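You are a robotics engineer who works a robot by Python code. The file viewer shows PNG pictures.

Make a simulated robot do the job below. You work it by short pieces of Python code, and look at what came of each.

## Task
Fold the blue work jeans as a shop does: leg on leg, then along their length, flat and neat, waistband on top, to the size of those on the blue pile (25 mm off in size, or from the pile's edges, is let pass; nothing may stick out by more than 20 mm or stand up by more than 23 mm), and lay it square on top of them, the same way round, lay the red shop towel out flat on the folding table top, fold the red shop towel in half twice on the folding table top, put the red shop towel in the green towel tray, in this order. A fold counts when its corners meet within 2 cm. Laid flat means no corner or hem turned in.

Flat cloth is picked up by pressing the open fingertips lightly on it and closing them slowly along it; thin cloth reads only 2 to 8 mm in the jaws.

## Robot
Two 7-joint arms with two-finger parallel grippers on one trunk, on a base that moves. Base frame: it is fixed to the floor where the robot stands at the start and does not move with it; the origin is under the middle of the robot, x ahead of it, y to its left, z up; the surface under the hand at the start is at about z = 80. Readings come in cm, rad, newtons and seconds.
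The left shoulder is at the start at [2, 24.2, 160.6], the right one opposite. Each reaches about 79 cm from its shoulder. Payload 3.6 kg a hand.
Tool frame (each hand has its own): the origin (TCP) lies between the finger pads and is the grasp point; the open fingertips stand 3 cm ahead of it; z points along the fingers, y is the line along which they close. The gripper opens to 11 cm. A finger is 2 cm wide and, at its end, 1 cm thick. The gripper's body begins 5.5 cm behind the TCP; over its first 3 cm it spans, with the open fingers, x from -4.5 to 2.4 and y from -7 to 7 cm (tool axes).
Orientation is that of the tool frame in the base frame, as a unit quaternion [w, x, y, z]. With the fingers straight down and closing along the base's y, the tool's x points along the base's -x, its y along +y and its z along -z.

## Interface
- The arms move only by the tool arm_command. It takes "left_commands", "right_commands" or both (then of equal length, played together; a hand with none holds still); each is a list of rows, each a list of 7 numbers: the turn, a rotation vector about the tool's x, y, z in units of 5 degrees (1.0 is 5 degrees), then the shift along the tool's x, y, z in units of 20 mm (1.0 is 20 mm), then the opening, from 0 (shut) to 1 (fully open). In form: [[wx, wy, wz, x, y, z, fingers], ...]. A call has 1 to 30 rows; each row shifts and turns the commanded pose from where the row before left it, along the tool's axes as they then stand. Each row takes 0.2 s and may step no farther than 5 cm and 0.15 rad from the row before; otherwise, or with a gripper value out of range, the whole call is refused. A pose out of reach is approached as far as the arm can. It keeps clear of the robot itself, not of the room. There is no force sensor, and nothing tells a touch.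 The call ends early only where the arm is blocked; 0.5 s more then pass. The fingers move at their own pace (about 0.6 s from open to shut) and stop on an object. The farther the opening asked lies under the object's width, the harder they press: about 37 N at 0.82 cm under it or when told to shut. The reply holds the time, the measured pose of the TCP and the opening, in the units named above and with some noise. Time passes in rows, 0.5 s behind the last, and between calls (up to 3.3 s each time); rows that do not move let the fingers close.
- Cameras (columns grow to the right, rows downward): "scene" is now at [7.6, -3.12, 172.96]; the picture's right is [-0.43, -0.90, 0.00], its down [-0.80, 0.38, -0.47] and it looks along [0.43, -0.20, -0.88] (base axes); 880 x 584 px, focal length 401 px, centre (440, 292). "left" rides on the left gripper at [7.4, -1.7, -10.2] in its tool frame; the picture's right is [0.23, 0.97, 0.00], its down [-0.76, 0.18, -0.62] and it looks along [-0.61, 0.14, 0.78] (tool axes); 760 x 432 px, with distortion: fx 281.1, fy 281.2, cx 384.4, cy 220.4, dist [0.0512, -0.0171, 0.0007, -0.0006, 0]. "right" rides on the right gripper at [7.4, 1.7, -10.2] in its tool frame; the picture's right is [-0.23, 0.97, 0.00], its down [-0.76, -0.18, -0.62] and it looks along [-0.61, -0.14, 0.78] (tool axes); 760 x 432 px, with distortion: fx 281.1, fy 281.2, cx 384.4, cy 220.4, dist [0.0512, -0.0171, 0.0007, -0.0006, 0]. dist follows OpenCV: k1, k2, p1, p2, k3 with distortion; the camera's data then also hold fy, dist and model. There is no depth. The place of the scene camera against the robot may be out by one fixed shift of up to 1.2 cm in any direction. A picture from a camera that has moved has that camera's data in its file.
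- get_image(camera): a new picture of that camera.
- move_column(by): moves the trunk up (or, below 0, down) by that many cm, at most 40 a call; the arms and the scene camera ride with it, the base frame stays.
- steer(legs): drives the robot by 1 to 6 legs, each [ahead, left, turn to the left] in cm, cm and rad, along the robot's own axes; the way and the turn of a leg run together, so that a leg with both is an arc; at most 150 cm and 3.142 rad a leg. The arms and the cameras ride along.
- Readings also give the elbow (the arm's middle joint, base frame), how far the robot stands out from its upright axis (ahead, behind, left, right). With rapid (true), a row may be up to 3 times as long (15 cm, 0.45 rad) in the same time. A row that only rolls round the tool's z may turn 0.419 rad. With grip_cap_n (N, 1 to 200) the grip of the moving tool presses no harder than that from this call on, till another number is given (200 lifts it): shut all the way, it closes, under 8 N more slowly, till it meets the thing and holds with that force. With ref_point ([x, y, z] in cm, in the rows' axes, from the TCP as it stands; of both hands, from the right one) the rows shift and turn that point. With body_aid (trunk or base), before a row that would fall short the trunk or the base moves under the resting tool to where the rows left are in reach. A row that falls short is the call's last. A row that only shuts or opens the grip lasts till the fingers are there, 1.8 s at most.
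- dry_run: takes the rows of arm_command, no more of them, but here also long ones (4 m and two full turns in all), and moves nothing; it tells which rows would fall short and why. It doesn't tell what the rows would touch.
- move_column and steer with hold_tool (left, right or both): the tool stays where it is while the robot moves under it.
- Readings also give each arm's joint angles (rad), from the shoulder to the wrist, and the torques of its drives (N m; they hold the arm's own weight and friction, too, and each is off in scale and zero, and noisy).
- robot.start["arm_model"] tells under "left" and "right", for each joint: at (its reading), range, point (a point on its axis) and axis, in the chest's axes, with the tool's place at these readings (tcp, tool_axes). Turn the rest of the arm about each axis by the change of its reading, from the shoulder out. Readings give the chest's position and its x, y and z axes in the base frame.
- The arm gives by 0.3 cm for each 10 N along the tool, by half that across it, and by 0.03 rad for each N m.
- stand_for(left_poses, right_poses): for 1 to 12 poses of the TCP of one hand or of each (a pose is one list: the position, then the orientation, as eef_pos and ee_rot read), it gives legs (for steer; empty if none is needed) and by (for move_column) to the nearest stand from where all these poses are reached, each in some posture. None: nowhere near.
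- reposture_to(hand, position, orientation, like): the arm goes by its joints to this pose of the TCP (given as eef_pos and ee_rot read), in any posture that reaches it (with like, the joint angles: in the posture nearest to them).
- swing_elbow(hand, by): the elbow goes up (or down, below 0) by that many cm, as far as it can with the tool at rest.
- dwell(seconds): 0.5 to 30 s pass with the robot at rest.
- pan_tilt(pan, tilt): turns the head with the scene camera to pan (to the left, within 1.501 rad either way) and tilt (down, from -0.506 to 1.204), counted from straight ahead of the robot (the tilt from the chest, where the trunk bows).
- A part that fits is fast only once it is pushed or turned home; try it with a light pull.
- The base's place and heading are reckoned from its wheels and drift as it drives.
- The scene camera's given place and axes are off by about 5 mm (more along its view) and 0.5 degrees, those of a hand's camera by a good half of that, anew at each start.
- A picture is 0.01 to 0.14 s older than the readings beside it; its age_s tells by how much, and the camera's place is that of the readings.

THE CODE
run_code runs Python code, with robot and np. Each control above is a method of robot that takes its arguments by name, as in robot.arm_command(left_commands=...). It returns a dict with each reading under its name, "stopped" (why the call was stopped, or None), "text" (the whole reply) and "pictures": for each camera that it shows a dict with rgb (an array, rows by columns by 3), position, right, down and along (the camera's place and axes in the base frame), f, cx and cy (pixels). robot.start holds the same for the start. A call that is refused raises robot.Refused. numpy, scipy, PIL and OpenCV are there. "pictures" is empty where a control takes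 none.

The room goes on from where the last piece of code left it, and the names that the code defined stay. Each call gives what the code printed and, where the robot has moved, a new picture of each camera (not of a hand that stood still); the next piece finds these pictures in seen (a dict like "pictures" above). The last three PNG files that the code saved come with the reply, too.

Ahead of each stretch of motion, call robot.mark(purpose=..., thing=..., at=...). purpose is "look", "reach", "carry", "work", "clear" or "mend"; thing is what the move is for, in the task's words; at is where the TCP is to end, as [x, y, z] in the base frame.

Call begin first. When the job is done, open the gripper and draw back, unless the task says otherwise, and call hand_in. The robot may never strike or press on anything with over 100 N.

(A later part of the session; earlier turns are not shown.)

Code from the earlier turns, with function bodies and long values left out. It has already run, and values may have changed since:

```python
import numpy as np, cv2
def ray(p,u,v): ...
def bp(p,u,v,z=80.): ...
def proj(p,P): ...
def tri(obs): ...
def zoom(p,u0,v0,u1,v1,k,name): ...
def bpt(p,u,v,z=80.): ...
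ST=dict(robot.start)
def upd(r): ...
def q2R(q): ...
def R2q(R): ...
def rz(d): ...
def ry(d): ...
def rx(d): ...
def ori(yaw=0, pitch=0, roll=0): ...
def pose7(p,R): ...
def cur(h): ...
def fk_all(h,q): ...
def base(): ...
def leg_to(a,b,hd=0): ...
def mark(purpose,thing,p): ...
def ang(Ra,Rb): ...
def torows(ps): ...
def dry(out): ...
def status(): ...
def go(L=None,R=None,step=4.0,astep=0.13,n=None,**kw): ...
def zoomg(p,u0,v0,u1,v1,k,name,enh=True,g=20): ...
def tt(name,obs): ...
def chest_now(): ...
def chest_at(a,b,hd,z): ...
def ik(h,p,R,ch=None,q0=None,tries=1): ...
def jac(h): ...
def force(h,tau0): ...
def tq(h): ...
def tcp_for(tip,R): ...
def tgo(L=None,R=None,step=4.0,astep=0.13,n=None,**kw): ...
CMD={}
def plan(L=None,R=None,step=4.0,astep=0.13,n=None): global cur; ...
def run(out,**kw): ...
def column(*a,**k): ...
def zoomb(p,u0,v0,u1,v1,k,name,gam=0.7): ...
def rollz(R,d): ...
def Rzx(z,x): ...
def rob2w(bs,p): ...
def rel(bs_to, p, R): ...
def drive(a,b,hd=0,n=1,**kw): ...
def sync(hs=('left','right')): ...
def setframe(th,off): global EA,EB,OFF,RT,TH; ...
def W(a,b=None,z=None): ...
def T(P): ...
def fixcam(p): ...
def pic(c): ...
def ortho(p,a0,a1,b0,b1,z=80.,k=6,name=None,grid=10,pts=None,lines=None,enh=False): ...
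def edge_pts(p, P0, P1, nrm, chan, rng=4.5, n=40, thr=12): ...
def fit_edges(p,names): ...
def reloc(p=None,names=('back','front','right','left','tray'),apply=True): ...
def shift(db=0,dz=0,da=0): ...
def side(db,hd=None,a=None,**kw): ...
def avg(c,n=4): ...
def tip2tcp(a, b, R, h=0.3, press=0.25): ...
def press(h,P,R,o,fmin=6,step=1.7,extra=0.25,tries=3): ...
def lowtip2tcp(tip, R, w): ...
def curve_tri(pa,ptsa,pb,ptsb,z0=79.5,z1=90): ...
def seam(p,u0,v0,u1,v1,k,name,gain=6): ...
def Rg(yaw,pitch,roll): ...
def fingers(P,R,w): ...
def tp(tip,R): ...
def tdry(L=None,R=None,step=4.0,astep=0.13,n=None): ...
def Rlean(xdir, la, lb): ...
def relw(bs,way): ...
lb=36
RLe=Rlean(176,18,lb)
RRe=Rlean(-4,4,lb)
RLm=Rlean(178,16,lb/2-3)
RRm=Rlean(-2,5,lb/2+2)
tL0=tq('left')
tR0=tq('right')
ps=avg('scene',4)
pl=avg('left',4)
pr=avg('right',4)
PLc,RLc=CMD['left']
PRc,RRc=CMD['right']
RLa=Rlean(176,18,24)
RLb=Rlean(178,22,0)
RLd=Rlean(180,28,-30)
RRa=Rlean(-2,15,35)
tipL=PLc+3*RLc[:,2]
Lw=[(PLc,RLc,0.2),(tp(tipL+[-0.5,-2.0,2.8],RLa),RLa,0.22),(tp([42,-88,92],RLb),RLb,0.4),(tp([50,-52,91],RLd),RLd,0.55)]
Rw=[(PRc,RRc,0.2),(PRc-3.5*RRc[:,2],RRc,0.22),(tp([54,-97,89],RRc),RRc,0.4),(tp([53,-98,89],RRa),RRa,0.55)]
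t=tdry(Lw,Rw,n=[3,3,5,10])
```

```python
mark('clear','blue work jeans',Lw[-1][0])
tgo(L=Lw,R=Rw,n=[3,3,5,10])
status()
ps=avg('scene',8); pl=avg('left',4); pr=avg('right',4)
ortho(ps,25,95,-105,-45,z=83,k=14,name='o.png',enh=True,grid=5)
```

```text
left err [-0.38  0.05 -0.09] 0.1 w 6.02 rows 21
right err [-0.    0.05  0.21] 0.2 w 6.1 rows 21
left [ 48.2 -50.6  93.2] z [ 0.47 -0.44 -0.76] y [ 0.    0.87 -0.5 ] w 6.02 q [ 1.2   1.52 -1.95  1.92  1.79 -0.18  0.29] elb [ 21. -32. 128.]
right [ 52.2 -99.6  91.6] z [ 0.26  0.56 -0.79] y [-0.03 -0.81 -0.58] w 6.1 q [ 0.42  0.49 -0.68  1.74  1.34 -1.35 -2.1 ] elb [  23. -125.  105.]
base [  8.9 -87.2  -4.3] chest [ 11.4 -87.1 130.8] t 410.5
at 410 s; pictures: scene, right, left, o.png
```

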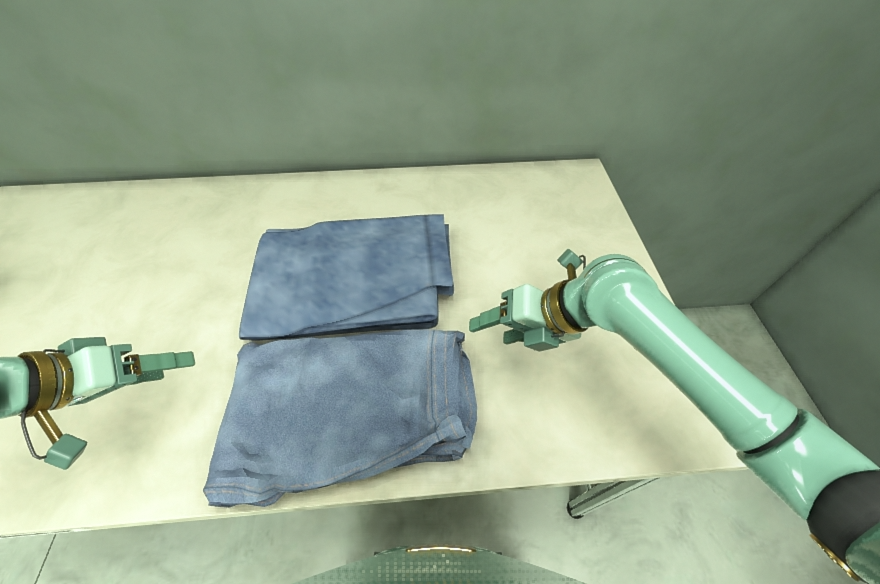

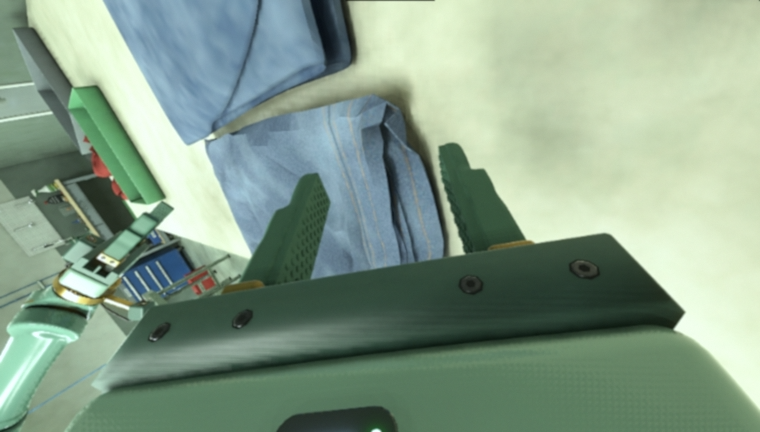

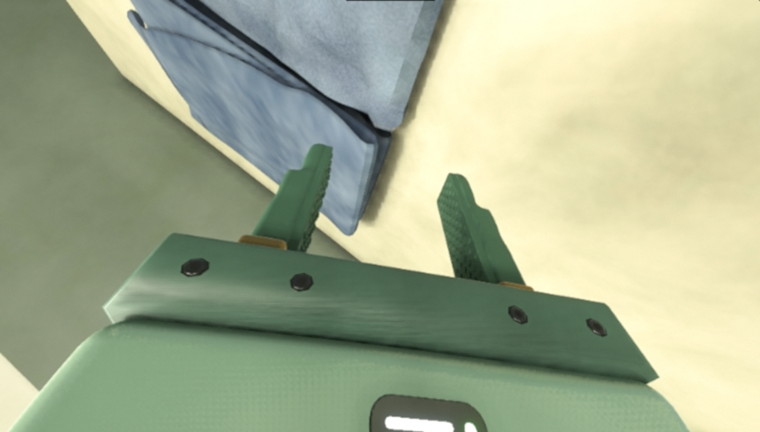

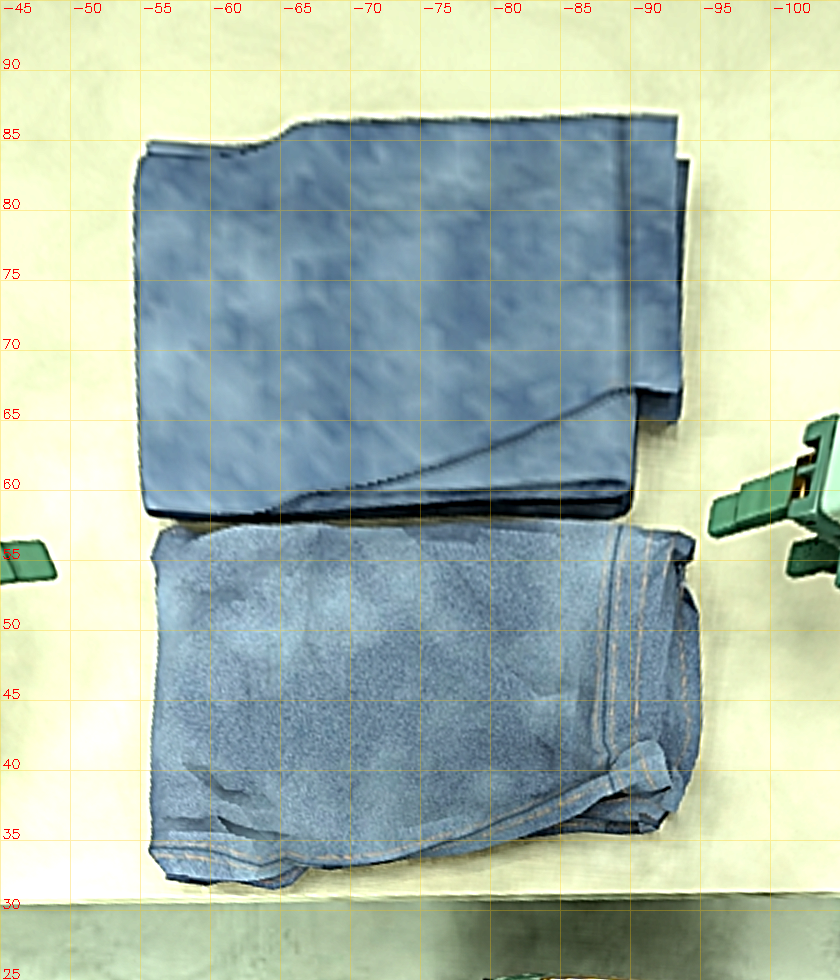

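```python
pr=avg('right',10); pl=avg('left',10); ps=avg('scene',16)
zoomb(pr,180,80,460,290,4,'z.png',gam=0.9)
zoomb(ps,390,310,490,480,7,'z2.png',gam=0.9)
zoomb(pl,230,0,450,160,5,'z3.png',gam=0.9)
```

```text
at 410 s; pictures: z.png, z2.png, z3.png
```

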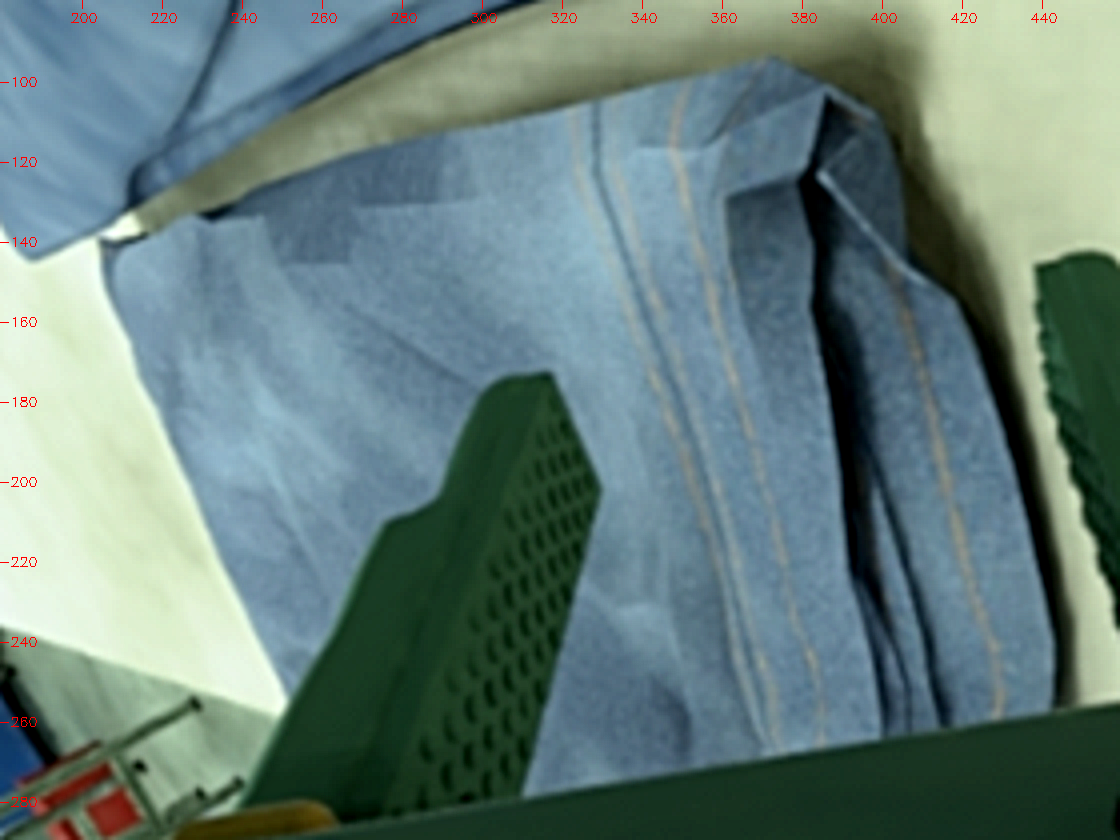

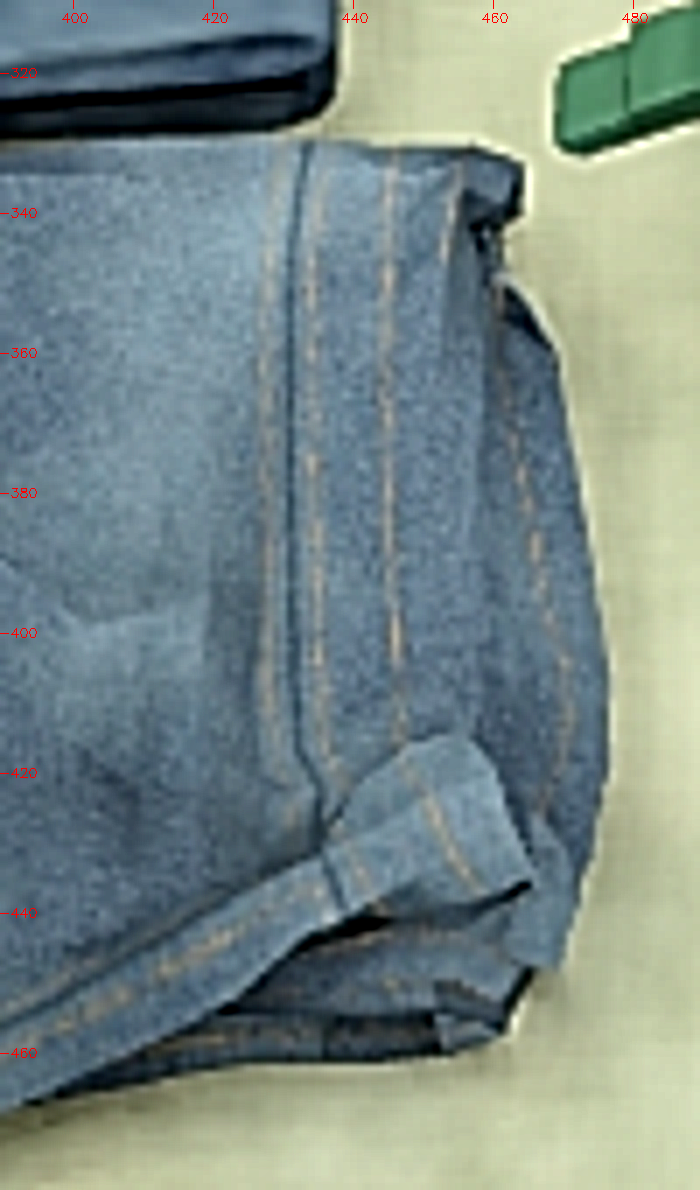

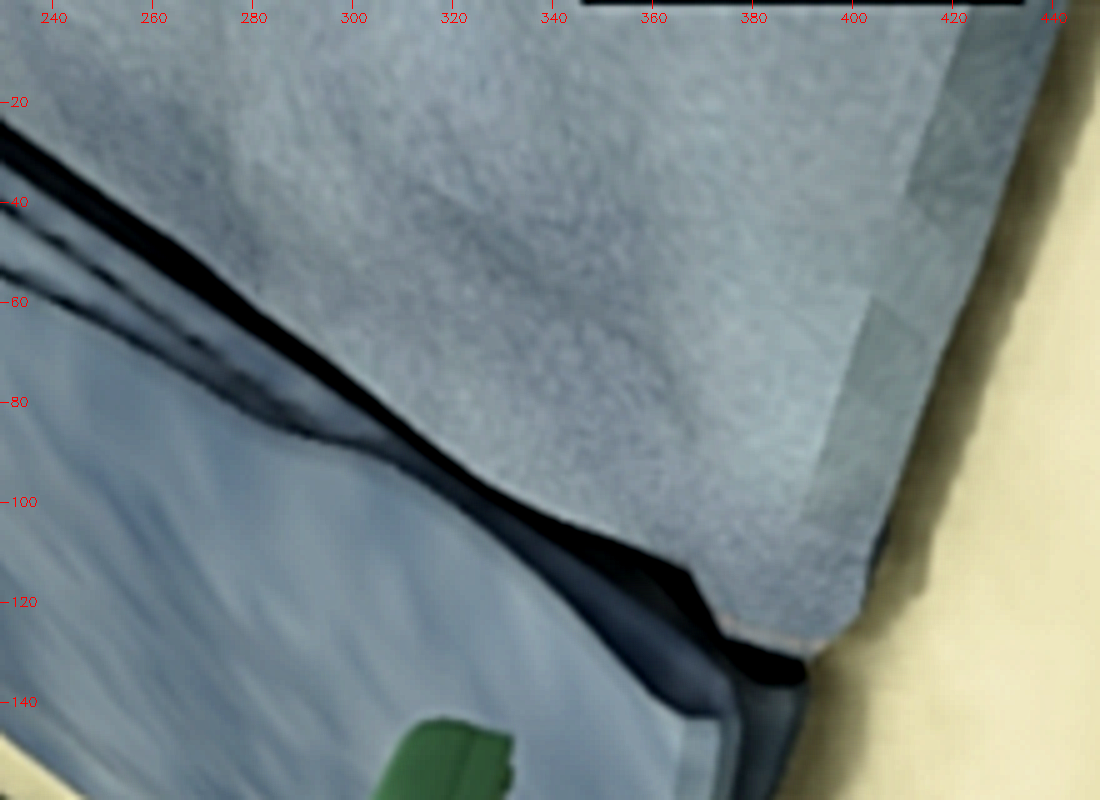

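```python
tt('wb far dark line',[(pr,328,105),(ps,433,330)])
tt('wb stitch',[(pr,347,117),(ps,445,335)])
tt('wb corner',[(pr,372,94),(ps,458,331)])
tt('wb corner2',[(pr,386,102),(ps,464,333)])
tt('wb top edge',[(pr,380,124),(ps,459,342)])
tt('inner wall',[(pr,418,154),(ps,469,360)])
tt('inner wall2',[(pr,443,245),(ps,476.5,405)])
tt('left far corner',[(pl,391,131),(ps,241,347),(pr,207,143)])
tt('left far b',[(pl,373,126),(ps,251,343)])
tt('pile near-left top',[(pl,373,143),(ps,241,334),(pr,188,144)])
tt('pile wb near',[(ps,452.5,286),(pl,128,16)])
print([bpt(pl,*uv,z).round(1).tolist() for uv in [(442,2),(420,70),(403,110)] for z in (80.5,81.3)])
```

```text
wb far dark line [ 57.3 -89.2  83.7] [(2.7, 2.2), (-0.6, -1.4)]
wb stitch [ 56.1 -91.1  83.9] [(3.2, 2.6), (-0.8, -1.5)]
wb corner [ 57.1 -93.5  83.1] [(3.3, 2.8), (-0.8, -1.5)]
wb corner2 [ 56.5 -94.6  83.2] [(2.0, 1.6), (-0.5, -0.8)]
wb top edge [ 55.  -93.4  83. ] [(3.3, 2.6), (-1.0, -1.5)]
inner wall [ 52.2 -95.   81.3] [(1.9, 1.3), (-0.8, -0.8)]
inner wall2 [ 43.9 -95.4  81.3] [(-0.7, -0.4), (0.4, 0.2)]
left far corner [ 57.3 -55.7  81.9] [(0.7, 0.9), (0.6, -0.6), (0.6, 0.9)]
left far b [ 57.6 -57.4  82.4] [(0.0, -0.1), (-0.0, -0.0)]
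pile near-left top [ 57.9 -56.3  84.3] [(-3.5, 5.0), (-0.6, 2.0), (2.3, -0.5)]
pile wb near [ 66.5 -93.4  84. ] [(-0.7, -1.8), (-0.6, -3.4)]
[[46.9, -55.8, 80.5], [46.5, -55.5, 81.3], [51.5, -55.6, 80.5], [50.9, -55.3, 81.3], [55.7, -55.9, 80.5], [54.9, -55.6, 81.3]]
at 410 s; pictures: none, as the robot has not moved
```

```python
def RsL(pt,yw=-62): 
    R=rollz(ori(yw,pt),90); return R if R[0,0]<0 else rollz(ori(yw,pt),-90)
def RsR(pt,yw=62):
    R=rollz(ori(yw,pt),90); return R if R[0,0]>0 else rollz(ori(yw,pt),-90)
for bs,zc in [((12.5,-74.5,0),121),((12.5,-74.5,0),118)]:
    ch=chest_at(*bs,zc)
    print(bs,zc,ik('left',tp([80.7,-58.5,85.5],RsL(50)),RsL(50),ch,tries=2),ik('right',tp([80,-90,85.5],RsR(50)),RsR(50),ch,tries=2))
    print('   ',ik('left',tp([54,-58.5,81.2],RsL(40)),RsL(40),ch,tries=2),ik('right',tp([53,-90,81.2],RsR(40)),RsR(40),ch,tries=2))
mark('reach','blue work jeans (folded)',[52,-93,83.5])
r=drive(12.0,-74.5,0,hold_tool='both')
r=column(-11,hold_tool='both')
ps=reloc(); status()
```

```text
(12.5, -74.5, 0) 121 (0.0, array([ 1.26,  0.38, -1.44,  0.55,  2.58, -1.  ,  0.44])) (0.0, array([ 1.  ,  0.24, -0.41,  0.66,  1.65, -1.33, -2.45]))
    (0.0, array([ 1.05,  1.06, -1.62,  1.99,  1.21, -0.56,  1.66])) (0.0, array([ 0.16,  0.71, -0.45,  2.03,  1.34, -1.27, -1.73]))
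(12.5, -74.5, 0) 118 (0.0, array([ 1.33,  0.47, -1.51,  0.74,  2.56, -0.94,  0.54])) (0.0, array([ 0.99,  0.29, -0.43,  0.82,  1.66, -1.38, -2.31]))
    (0.0, array([ 1.15,  1.1 , -1.65,  2.07,  1.24, -0.61,  1.71])) (0.0, array([ 0.2 ,  0.76, -0.45,  2.11,  1.38, -1.32, -1.63]))
base [ 12.7 -74.6  -0.1] None
column None [ 17.3 -74.5 120. ]
fit [0.03 0.18 0.01]  back:38/38 med -0.01 right:18/19 med -0.04
base now [ 12.8 -74.6  -0.1]
left [ 48.3 -50.9  93.2] z [ 0.47 -0.44 -0.77] y [-0.01  0.87 -0.5 ] w 6.02 q [ 1.23  1.48 -1.63  2.51  0.94 -0.77  1.64] elb [ 24. -19. 117.]
right [  52.4 -100.    91.5] z [ 0.26  0.56 -0.79] y [-0.02 -0.81 -0.58] w 6.1 q [ 0.21  1.12 -0.3   2.17  1.75 -1.26 -2.08] elb [  23. -126.  105.]
base [ 12.8 -74.6  -0.1] chest [ 17.5 -74.5 120. ] t 416.1
at 416 s; pictures: scene, right
```

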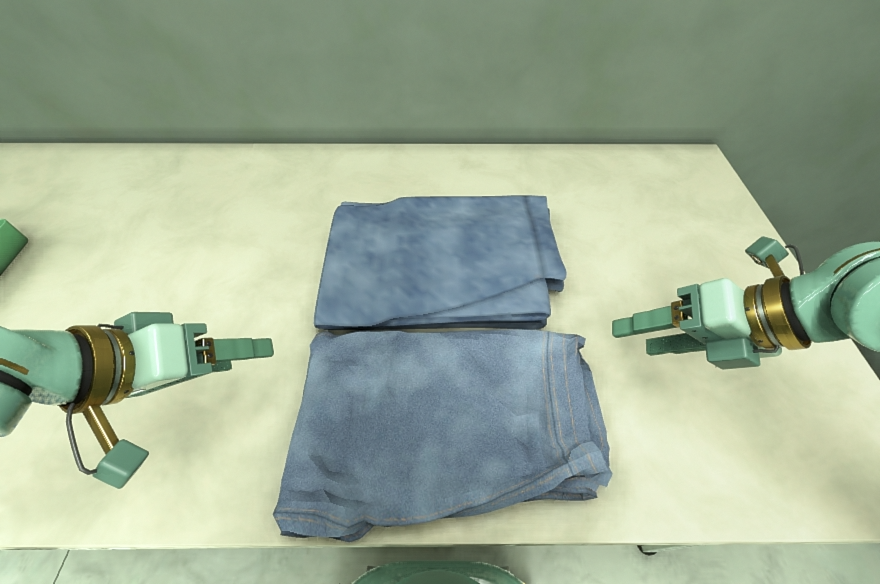

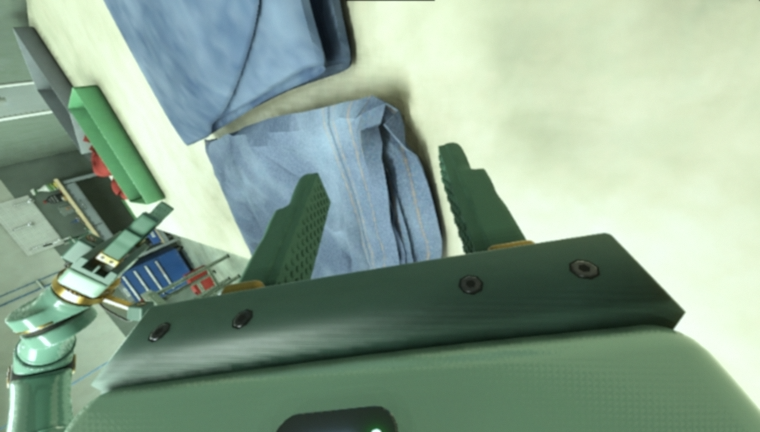

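```python
ps_prev=ps_prev if 'ps_prev' in globals() else None
ps=avg('scene',12); pr=avg('right',4); pl=avg('left',4)
ortho(ps,28,92,-102,-48,z=84,k=17,name='o.png',enh=True,grid=5)
ortho(ps,28,92,-102,-48,z=81.5,k=17,name='o2.png',enh=True,grid=5)
```

```text
at 416 s; pictures: o.png, o2.png
```

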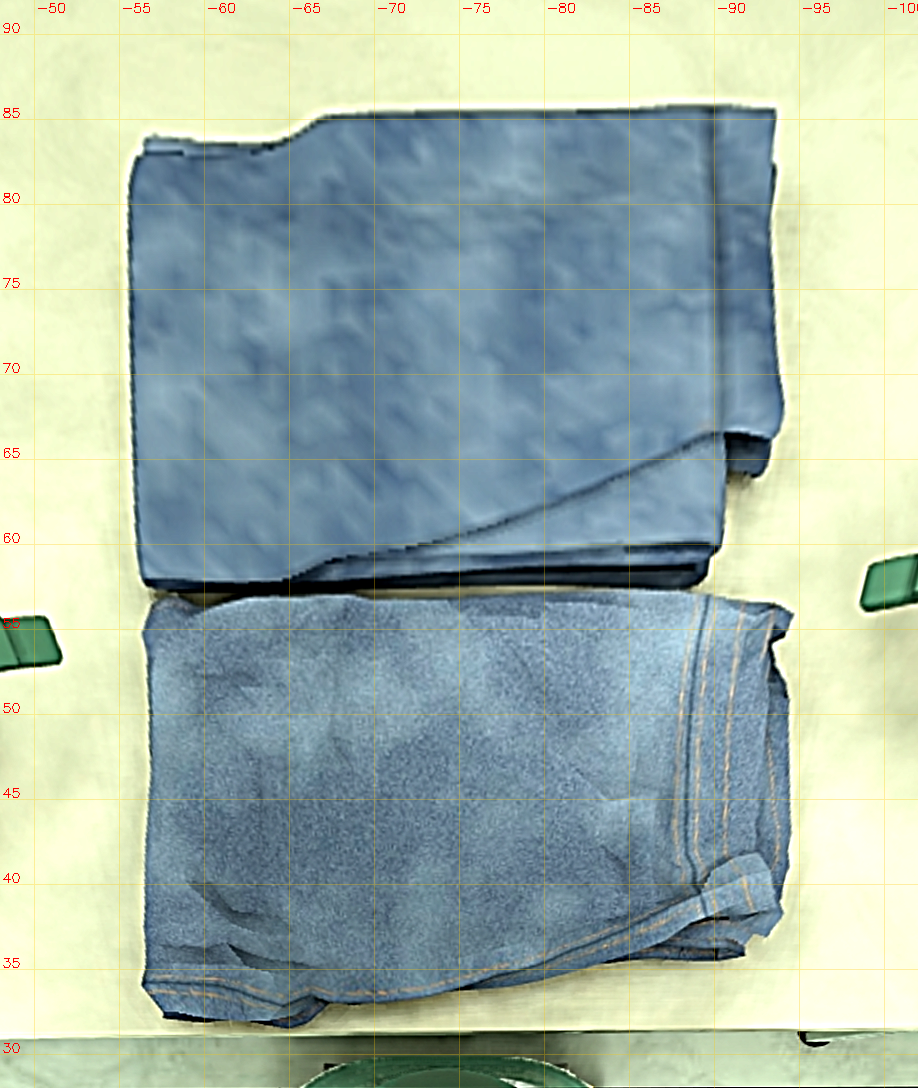

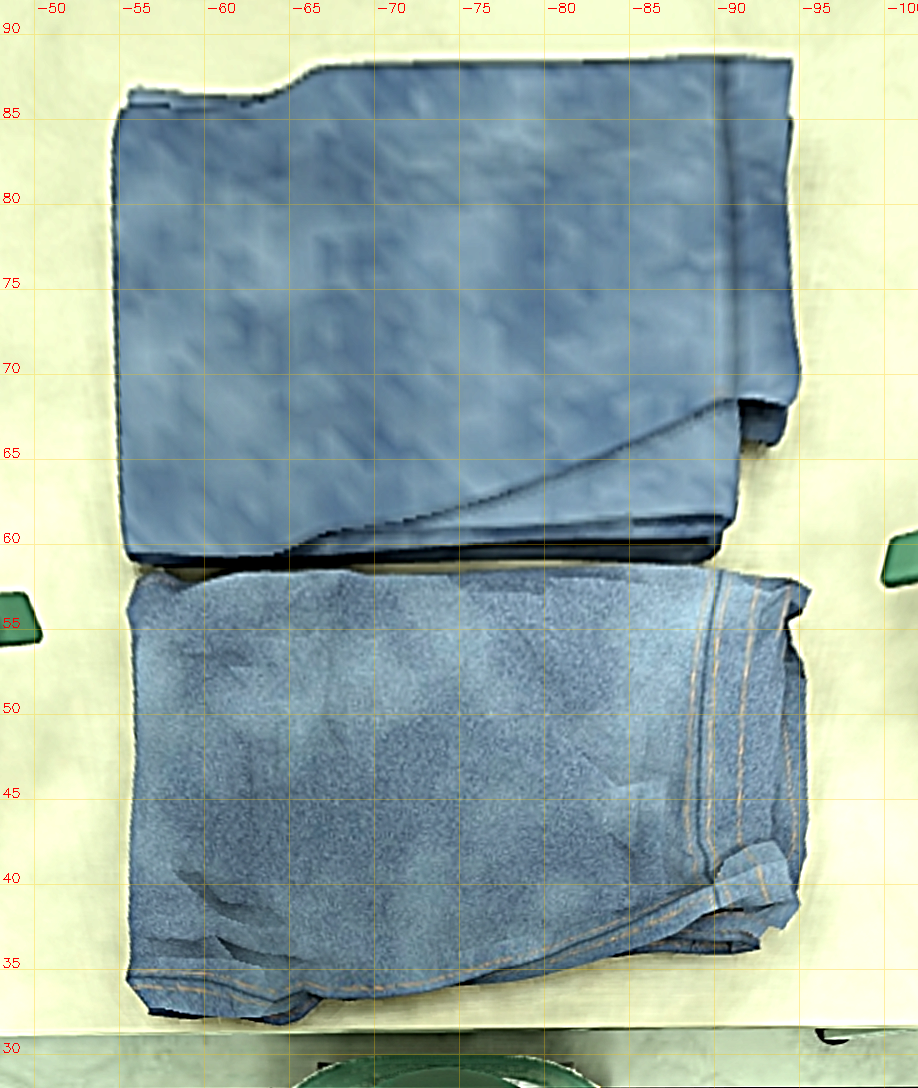

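```python
RGL=RsL(40,-66); RGR=RsR(40,66)
LL=np.array([53.0,-53.2,79.65]); LR=np.array([52.0,-97.3,79.65])
PL0=lowtip2tcp(LL,RGL,6.0); PR0=lowtip2tcp(LR,RGR,6.6)
print(PL0.round(1),PR0.round(1),RGL.round(2),RGR.round(2))
Lw=[(PL0+[0,0.5,2.5],RGL,6/11)]; Rw=[(PR0+[0,-0.5,2.5],RGR,0.6)]
tgo(L=Lw,R=Rw,n=[5])
tL0=tq('left'); tR0=tq('right')
tgo(L=[(PL0,RGL,6/11)],R=[(PR0,RGR,0.6)],n=[2])
status(); print(force('left',tL0),force('right',tR0))
```

```text
[ 53.5 -54.2  84.5] [ 52.6 -96.1  84.7] [[-0.91 -0.31  0.26]
 [-0.41  0.7  -0.59]
 [-0.   -0.64 -0.77]] [[ 0.91 -0.31  0.26]
 [-0.41 -0.7   0.59]
 [-0.   -0.64 -0.77]]
left err [ 0.07 -0.18  0.19] 0.3 w 6.02 rows 5
right err [ 0.05  0.21 -0.12] 0.2 w 6.62 rows 5
left err [0.12 0.12 0.45] 0.5 w 5.99 rows 2
right err [0.03 0.11 0.25] 0.3 w 6.48 rows 2
left [ 53.6 -54.1  85. ] z [ 0.27 -0.59 -0.76] y [-0.31  0.7  -0.65] w 5.99 q [ 1.18  1.17 -1.67  2.04  1.46 -0.56  1.38] elb [ 32. -23. 112.]
right [ 52.6 -95.9  85. ] z [ 0.27  0.59 -0.77] y [-0.31 -0.7  -0.64] w 6.48 q [ 0.2   0.93 -0.43  2.07  1.54 -1.18 -1.84] elb [  23. -123.  100.]
base [ 12.8 -74.6  -0.1] chest [ 17.4 -74.5 120. ] t 418.5
[1.5 1.5 5.1] [ 2.3 -2.   9.4]
at 418 s; pictures: scene, right, left
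```

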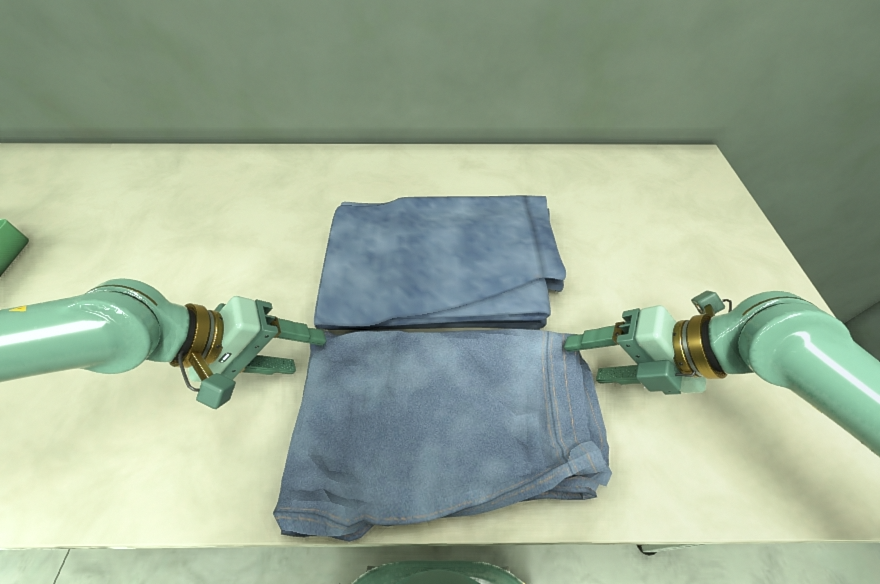

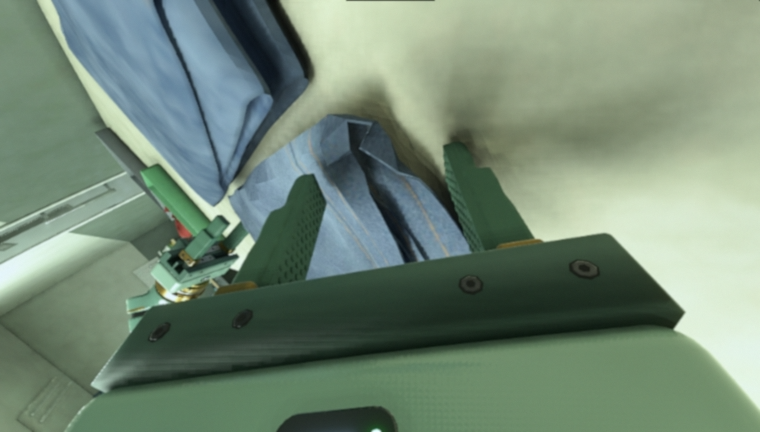

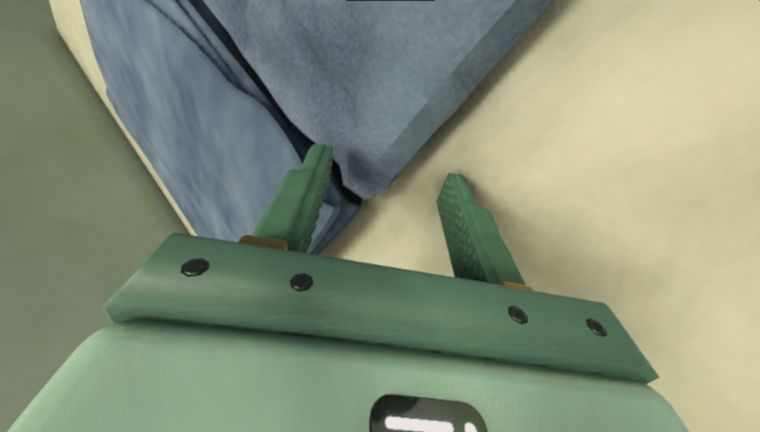

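```python
def LP(L,R,w): return (lowtip2tcp(L,R,w),R,w/11)
Lw=[LP([53.0,-55.3,79.7],RGL,5.6),LP([53.1,-56.3,79.7],RGL,3.6),LP([53.2,-57.8,79.7],RGL,1.6)]
Rw=[LP([52.0,-94.2,79.7],RGR,6.4),LP([52.1,-92.9,79.7],RGR,4.2),LP([52.2,-91.2,79.7],RGR,2.0)]
Lw.append((Lw[-1][0],RGL,0.0)); Rw.append((Rw[-1][0],RGR,0.0))
tgo(L=Lw,R=Rw,n=[3,3,4,2])
status(); print(force('left',tL0),force('right',tR0))
```

```text
left err [ 0.11 -0.07  0.31] 0.5 w 0.88 rows 12
right err [-0.05  0.13  0.53] 1.1 w 1.25 rows 12
left [ 53.1 -57.4  83.5] z [ 0.27 -0.59 -0.76] y [-0.31  0.69 -0.65] w 0.88 q [ 1.12  1.08 -1.64  2.05  1.25 -0.56  1.58] elb [ 34. -24. 110.]
right [ 52.  -91.4  83.8] z [ 0.27  0.6  -0.75] y [-0.31 -0.69 -0.66] w 1.25 q [ 0.22  0.8  -0.5   2.09  1.4  -1.21 -1.75] elb [  24. -120.   97.]
base [ 12.8 -74.6  -0.1] chest [ 17.3 -74.5 120.1] t 421.8
[2.5 0.7 6.1] [-0.  -4.7 13.5]
at 422 s; pictures: scene, right, left
```

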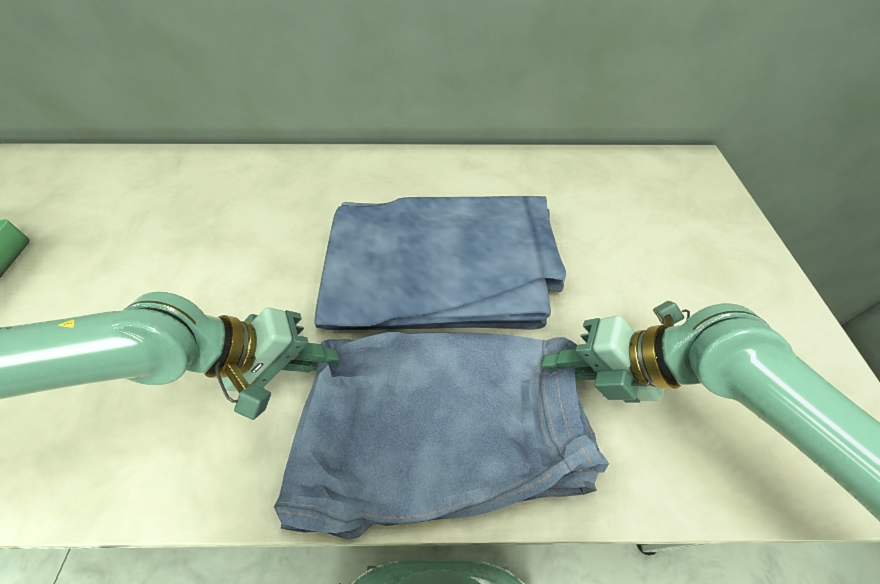

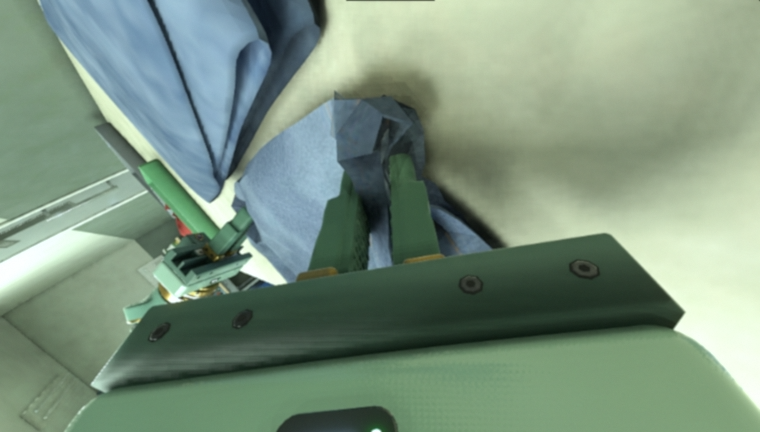

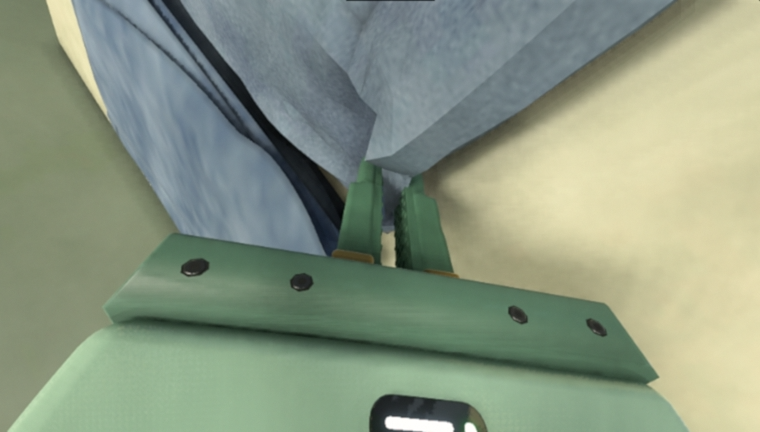

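```python
ps=avg('scene',8); pr=avg('right',6); pl=avg('left',6)
zoomb(pr,290,80,510,280,5,'z.png',gam=0.6)
zoomb(pl,300,80,500,280,5,'z2.png',gam=0.7)
ortho(ps,28,66,-102,-48,z=82.5,k=20,name='o.png',enh=True,grid=5)
```

```text
at 422 s; pictures: z.png, z2.png, o.png
```

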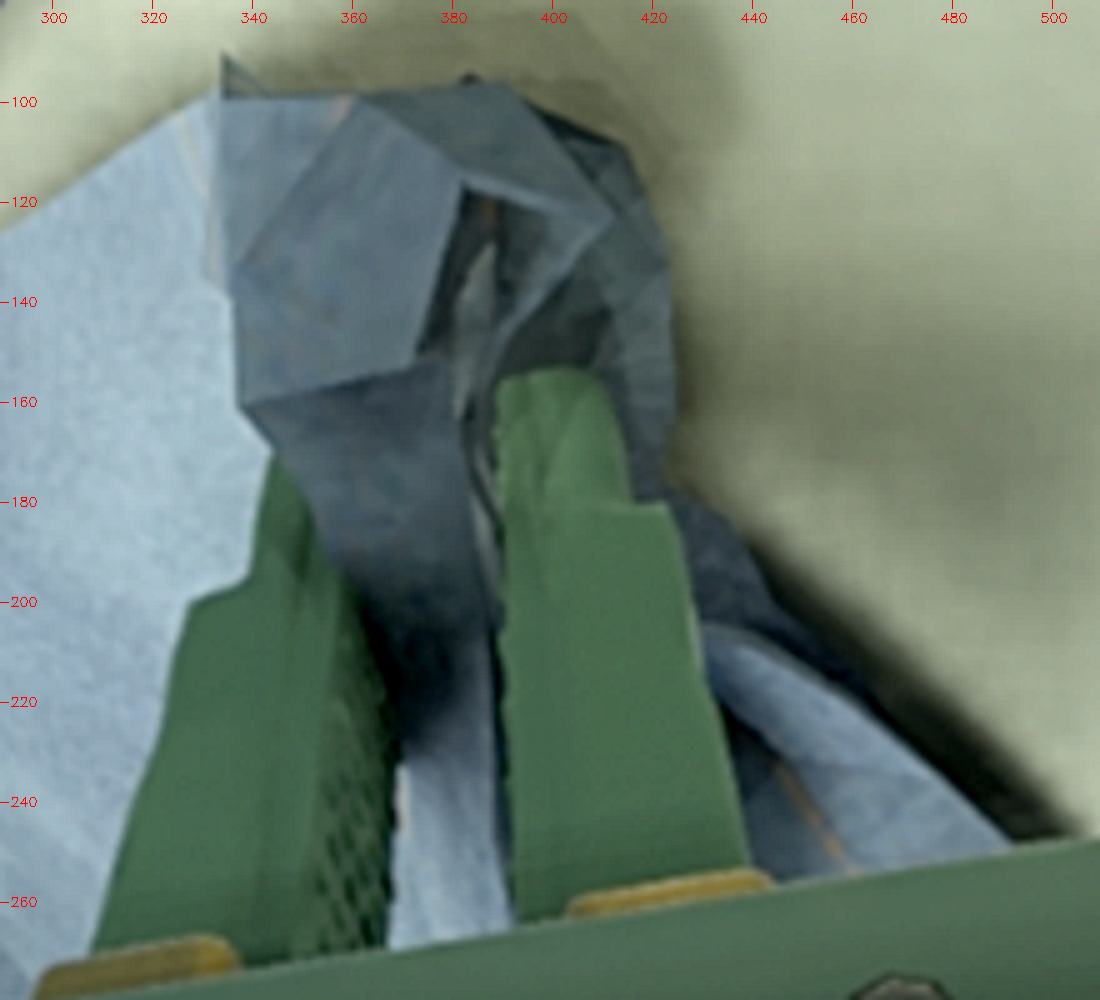

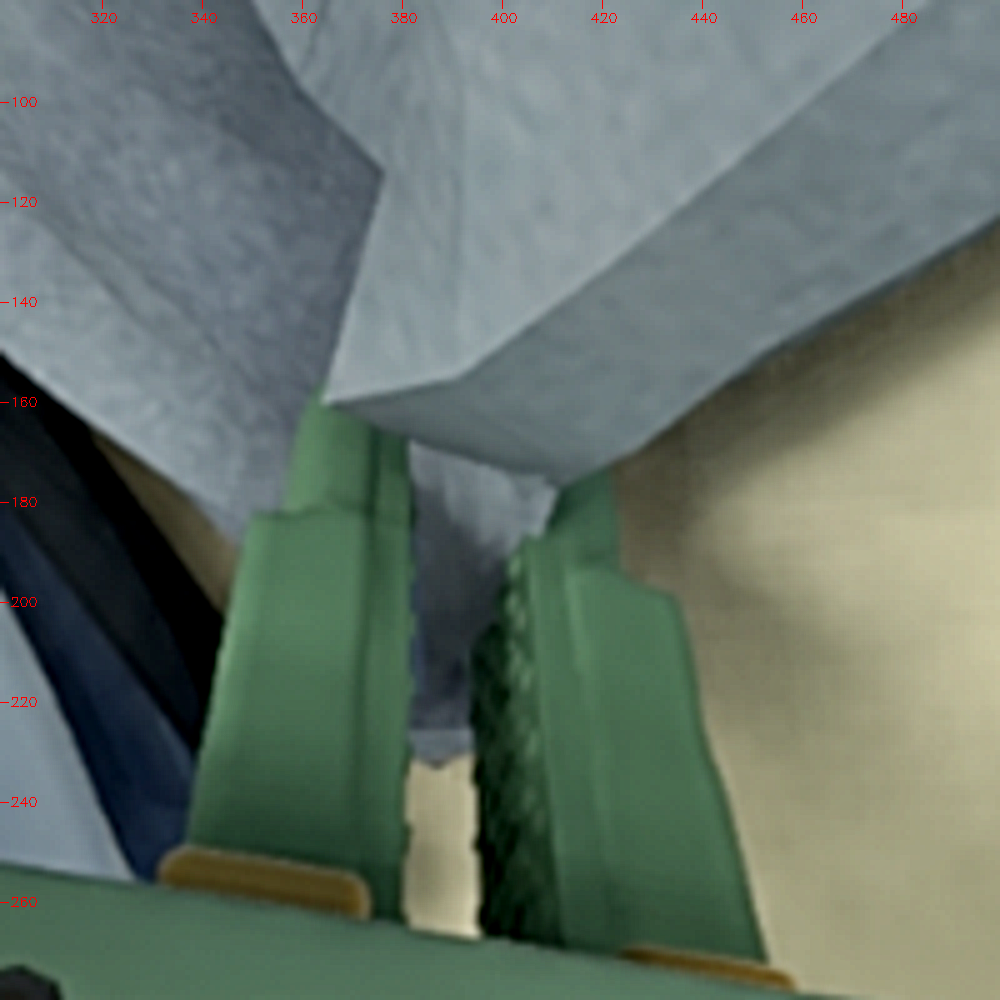

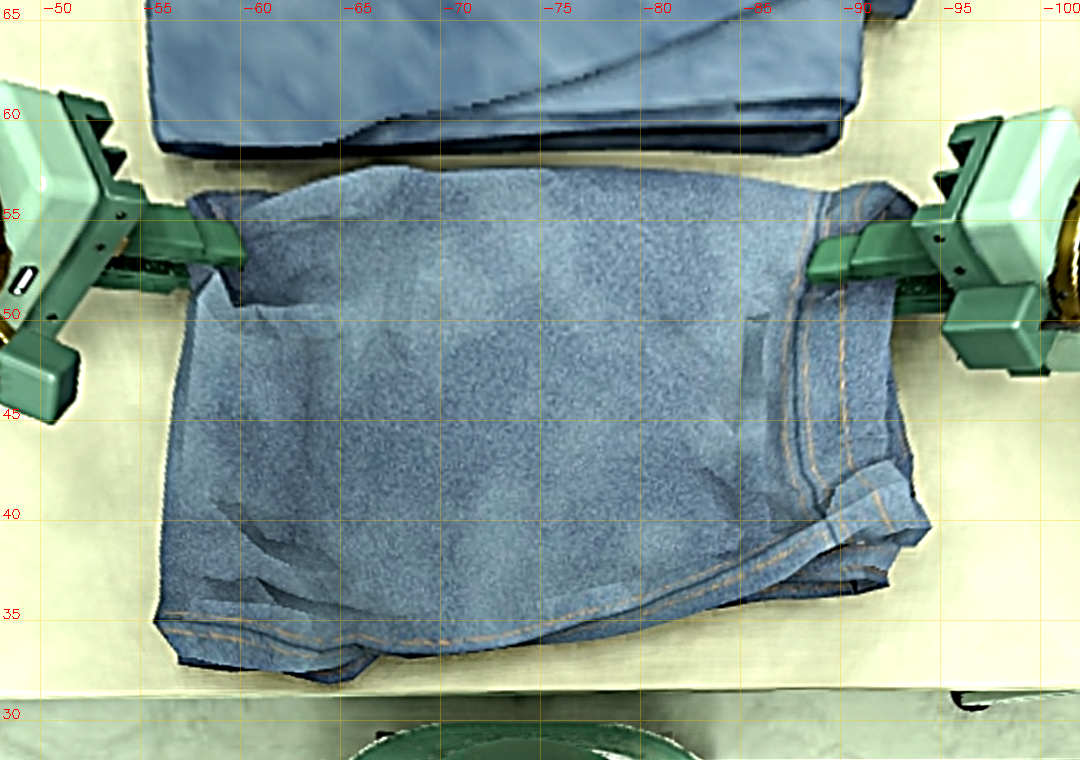

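```python
tipL0=CMD['left'][0]+3*RGL[:,2]; tipR0=CMD['right'][0]+3*RGR[:,2]
print(tipL0.round(1),tipR0.round(1))
RL1=RsL(50,-66); RR1=RsR(50,66)
mark('carry','blue work jeans (folded) onto the blue pile',[78,-92,87.5])
Lw=[(tp(tipL0+[0,0.8,2.5],RGL),RGL,0.0),(tp(tipL0+[1.5,1.3,6.5],RL1),RL1,0.0)]
Rw=[(tp(tipR0+[0,-0.5,2.5],RGR),RGR,0.0),(tp(tipR0+[1.5,-0.8,6.5],RR1),RR1,0.0)]
tgo(L=Lw,R=Rw,n=[3,3])
status(); print(force('left',tL0),force('right',tR0))
pr=avg('right',4)
zoomb(pr,290,60,540,280,4,'z.png',gam=0.6)
```

```text
[ 53.8 -59.1  80.9] [ 52.8 -89.8  81. ]
left err [ 0.02 -0.46 -0.11] 0.1 w 0.78 rows 6
right err [ 0.04  0.37 -0.01] 0.4 w 1.15 rows 6
left [ 54.3 -56.1  89.2] z [ 0.31 -0.7  -0.64] y [-0.26  0.59 -0.76] w 0.78 q [ 1.18  1.2  -1.6   2.09  1.61 -0.44  1.22] elb [ 31. -22. 113.]
right [ 53.4 -92.3  89.4] z [ 0.31  0.7  -0.65] y [-0.27 -0.59 -0.76] w 1.15 q [ 0.21  0.87 -0.38  2.14  1.59 -1.14 -1.84] elb [  24. -122.   99.]
base [ 12.8 -74.6  -0.1] chest [ 17.6 -74.7 120. ] t 423.5
[  0.3 -10.1  -2.7] [-1.   3.7 -2.2]
at 424 s; pictures: scene, right, left, z.png
```

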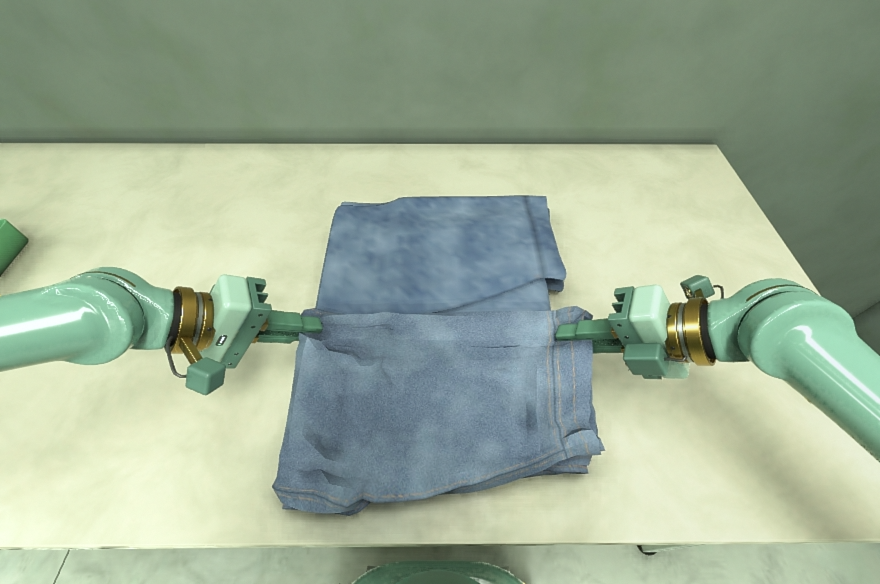

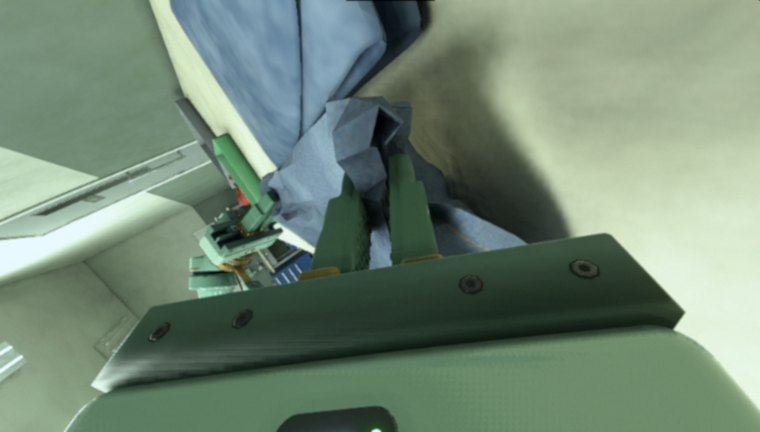

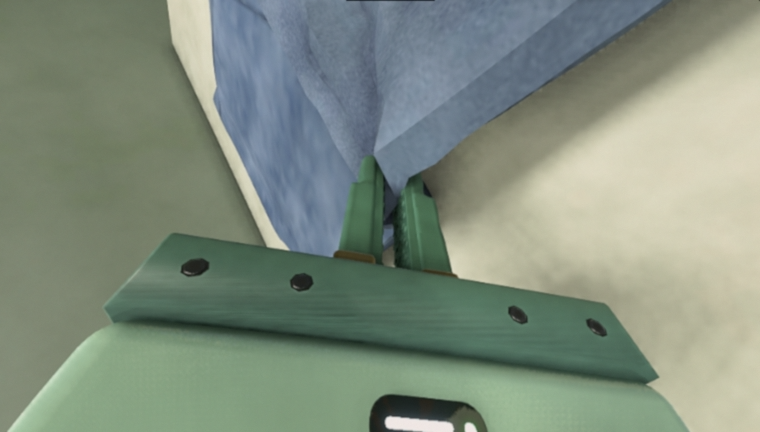

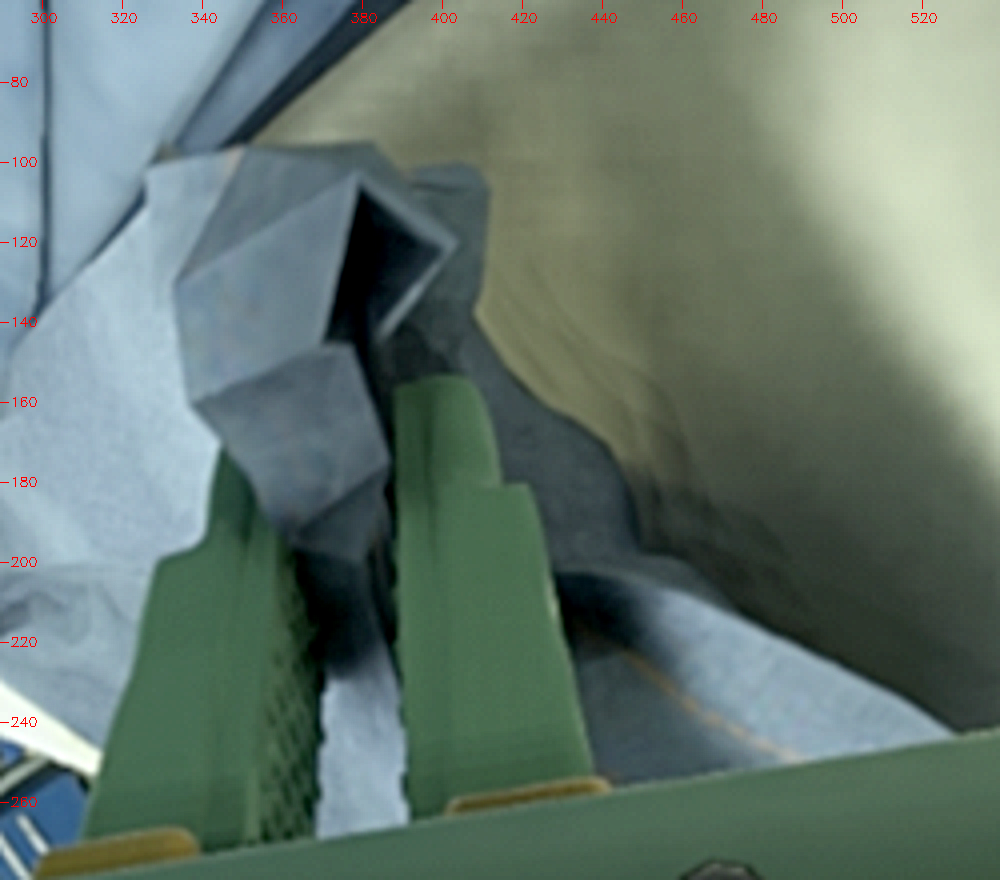

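```python
tipL1=CMD['left'][0]+3*RL1[:,2]; tipR1=CMD['right'][0]+3*RR1[:,2]
def both(da,z,db=0,RLx=None,RRx=None,sp=0):
    RLx=RL1 if RLx is None else RLx; RRx=RR1 if RRx is None else RRx
    return (tp([tipL0[0]+da,tipL1[1]+db+sp/2,z],RLx),RLx,0.0),(tp([tipR0[0]+da,tipR1[1]+db-sp/2,z],RRx),RRx,0.0)
ws=[both(5,89.7,0,sp=-0.2),both(17,89.5,0.2,sp=-0.2)]
tgo(L=[w[0] for w in ws],R=[w[1] for w in ws],step=1.6)
status(); print(force('left',tL0),force('right',tR0))
```

```text
left err [ 0.01 -0.21 -0.11] 0.7 w 0.78 rows 11
right err [-0.23  0.34 -0.06] 0.3 w 1.14 rows 11
left [ 69.8 -55.8  91.3] z [ 0.3  -0.7  -0.64] y [-0.26  0.59 -0.77] w 0.78 q [ 1.27  0.87 -1.44  1.49  2.2  -0.78  0.84] elb [ 40. -28. 111.]
right [ 68.7 -92.1  91.4] z [ 0.31  0.7  -0.64] y [-0.26 -0.59 -0.76] w 1.14 q [ 0.72  0.62 -0.54  1.56  1.77 -1.35 -1.98] elb [  36. -115.   99.]
base [ 12.8 -74.6  -0.1] chest [ 17.5 -74.7 120. ] t 426.7
[-6.  -6.8 -7.6] [-12.8  -1.   -4. ]
at 427 s; pictures: scene, right, left
```

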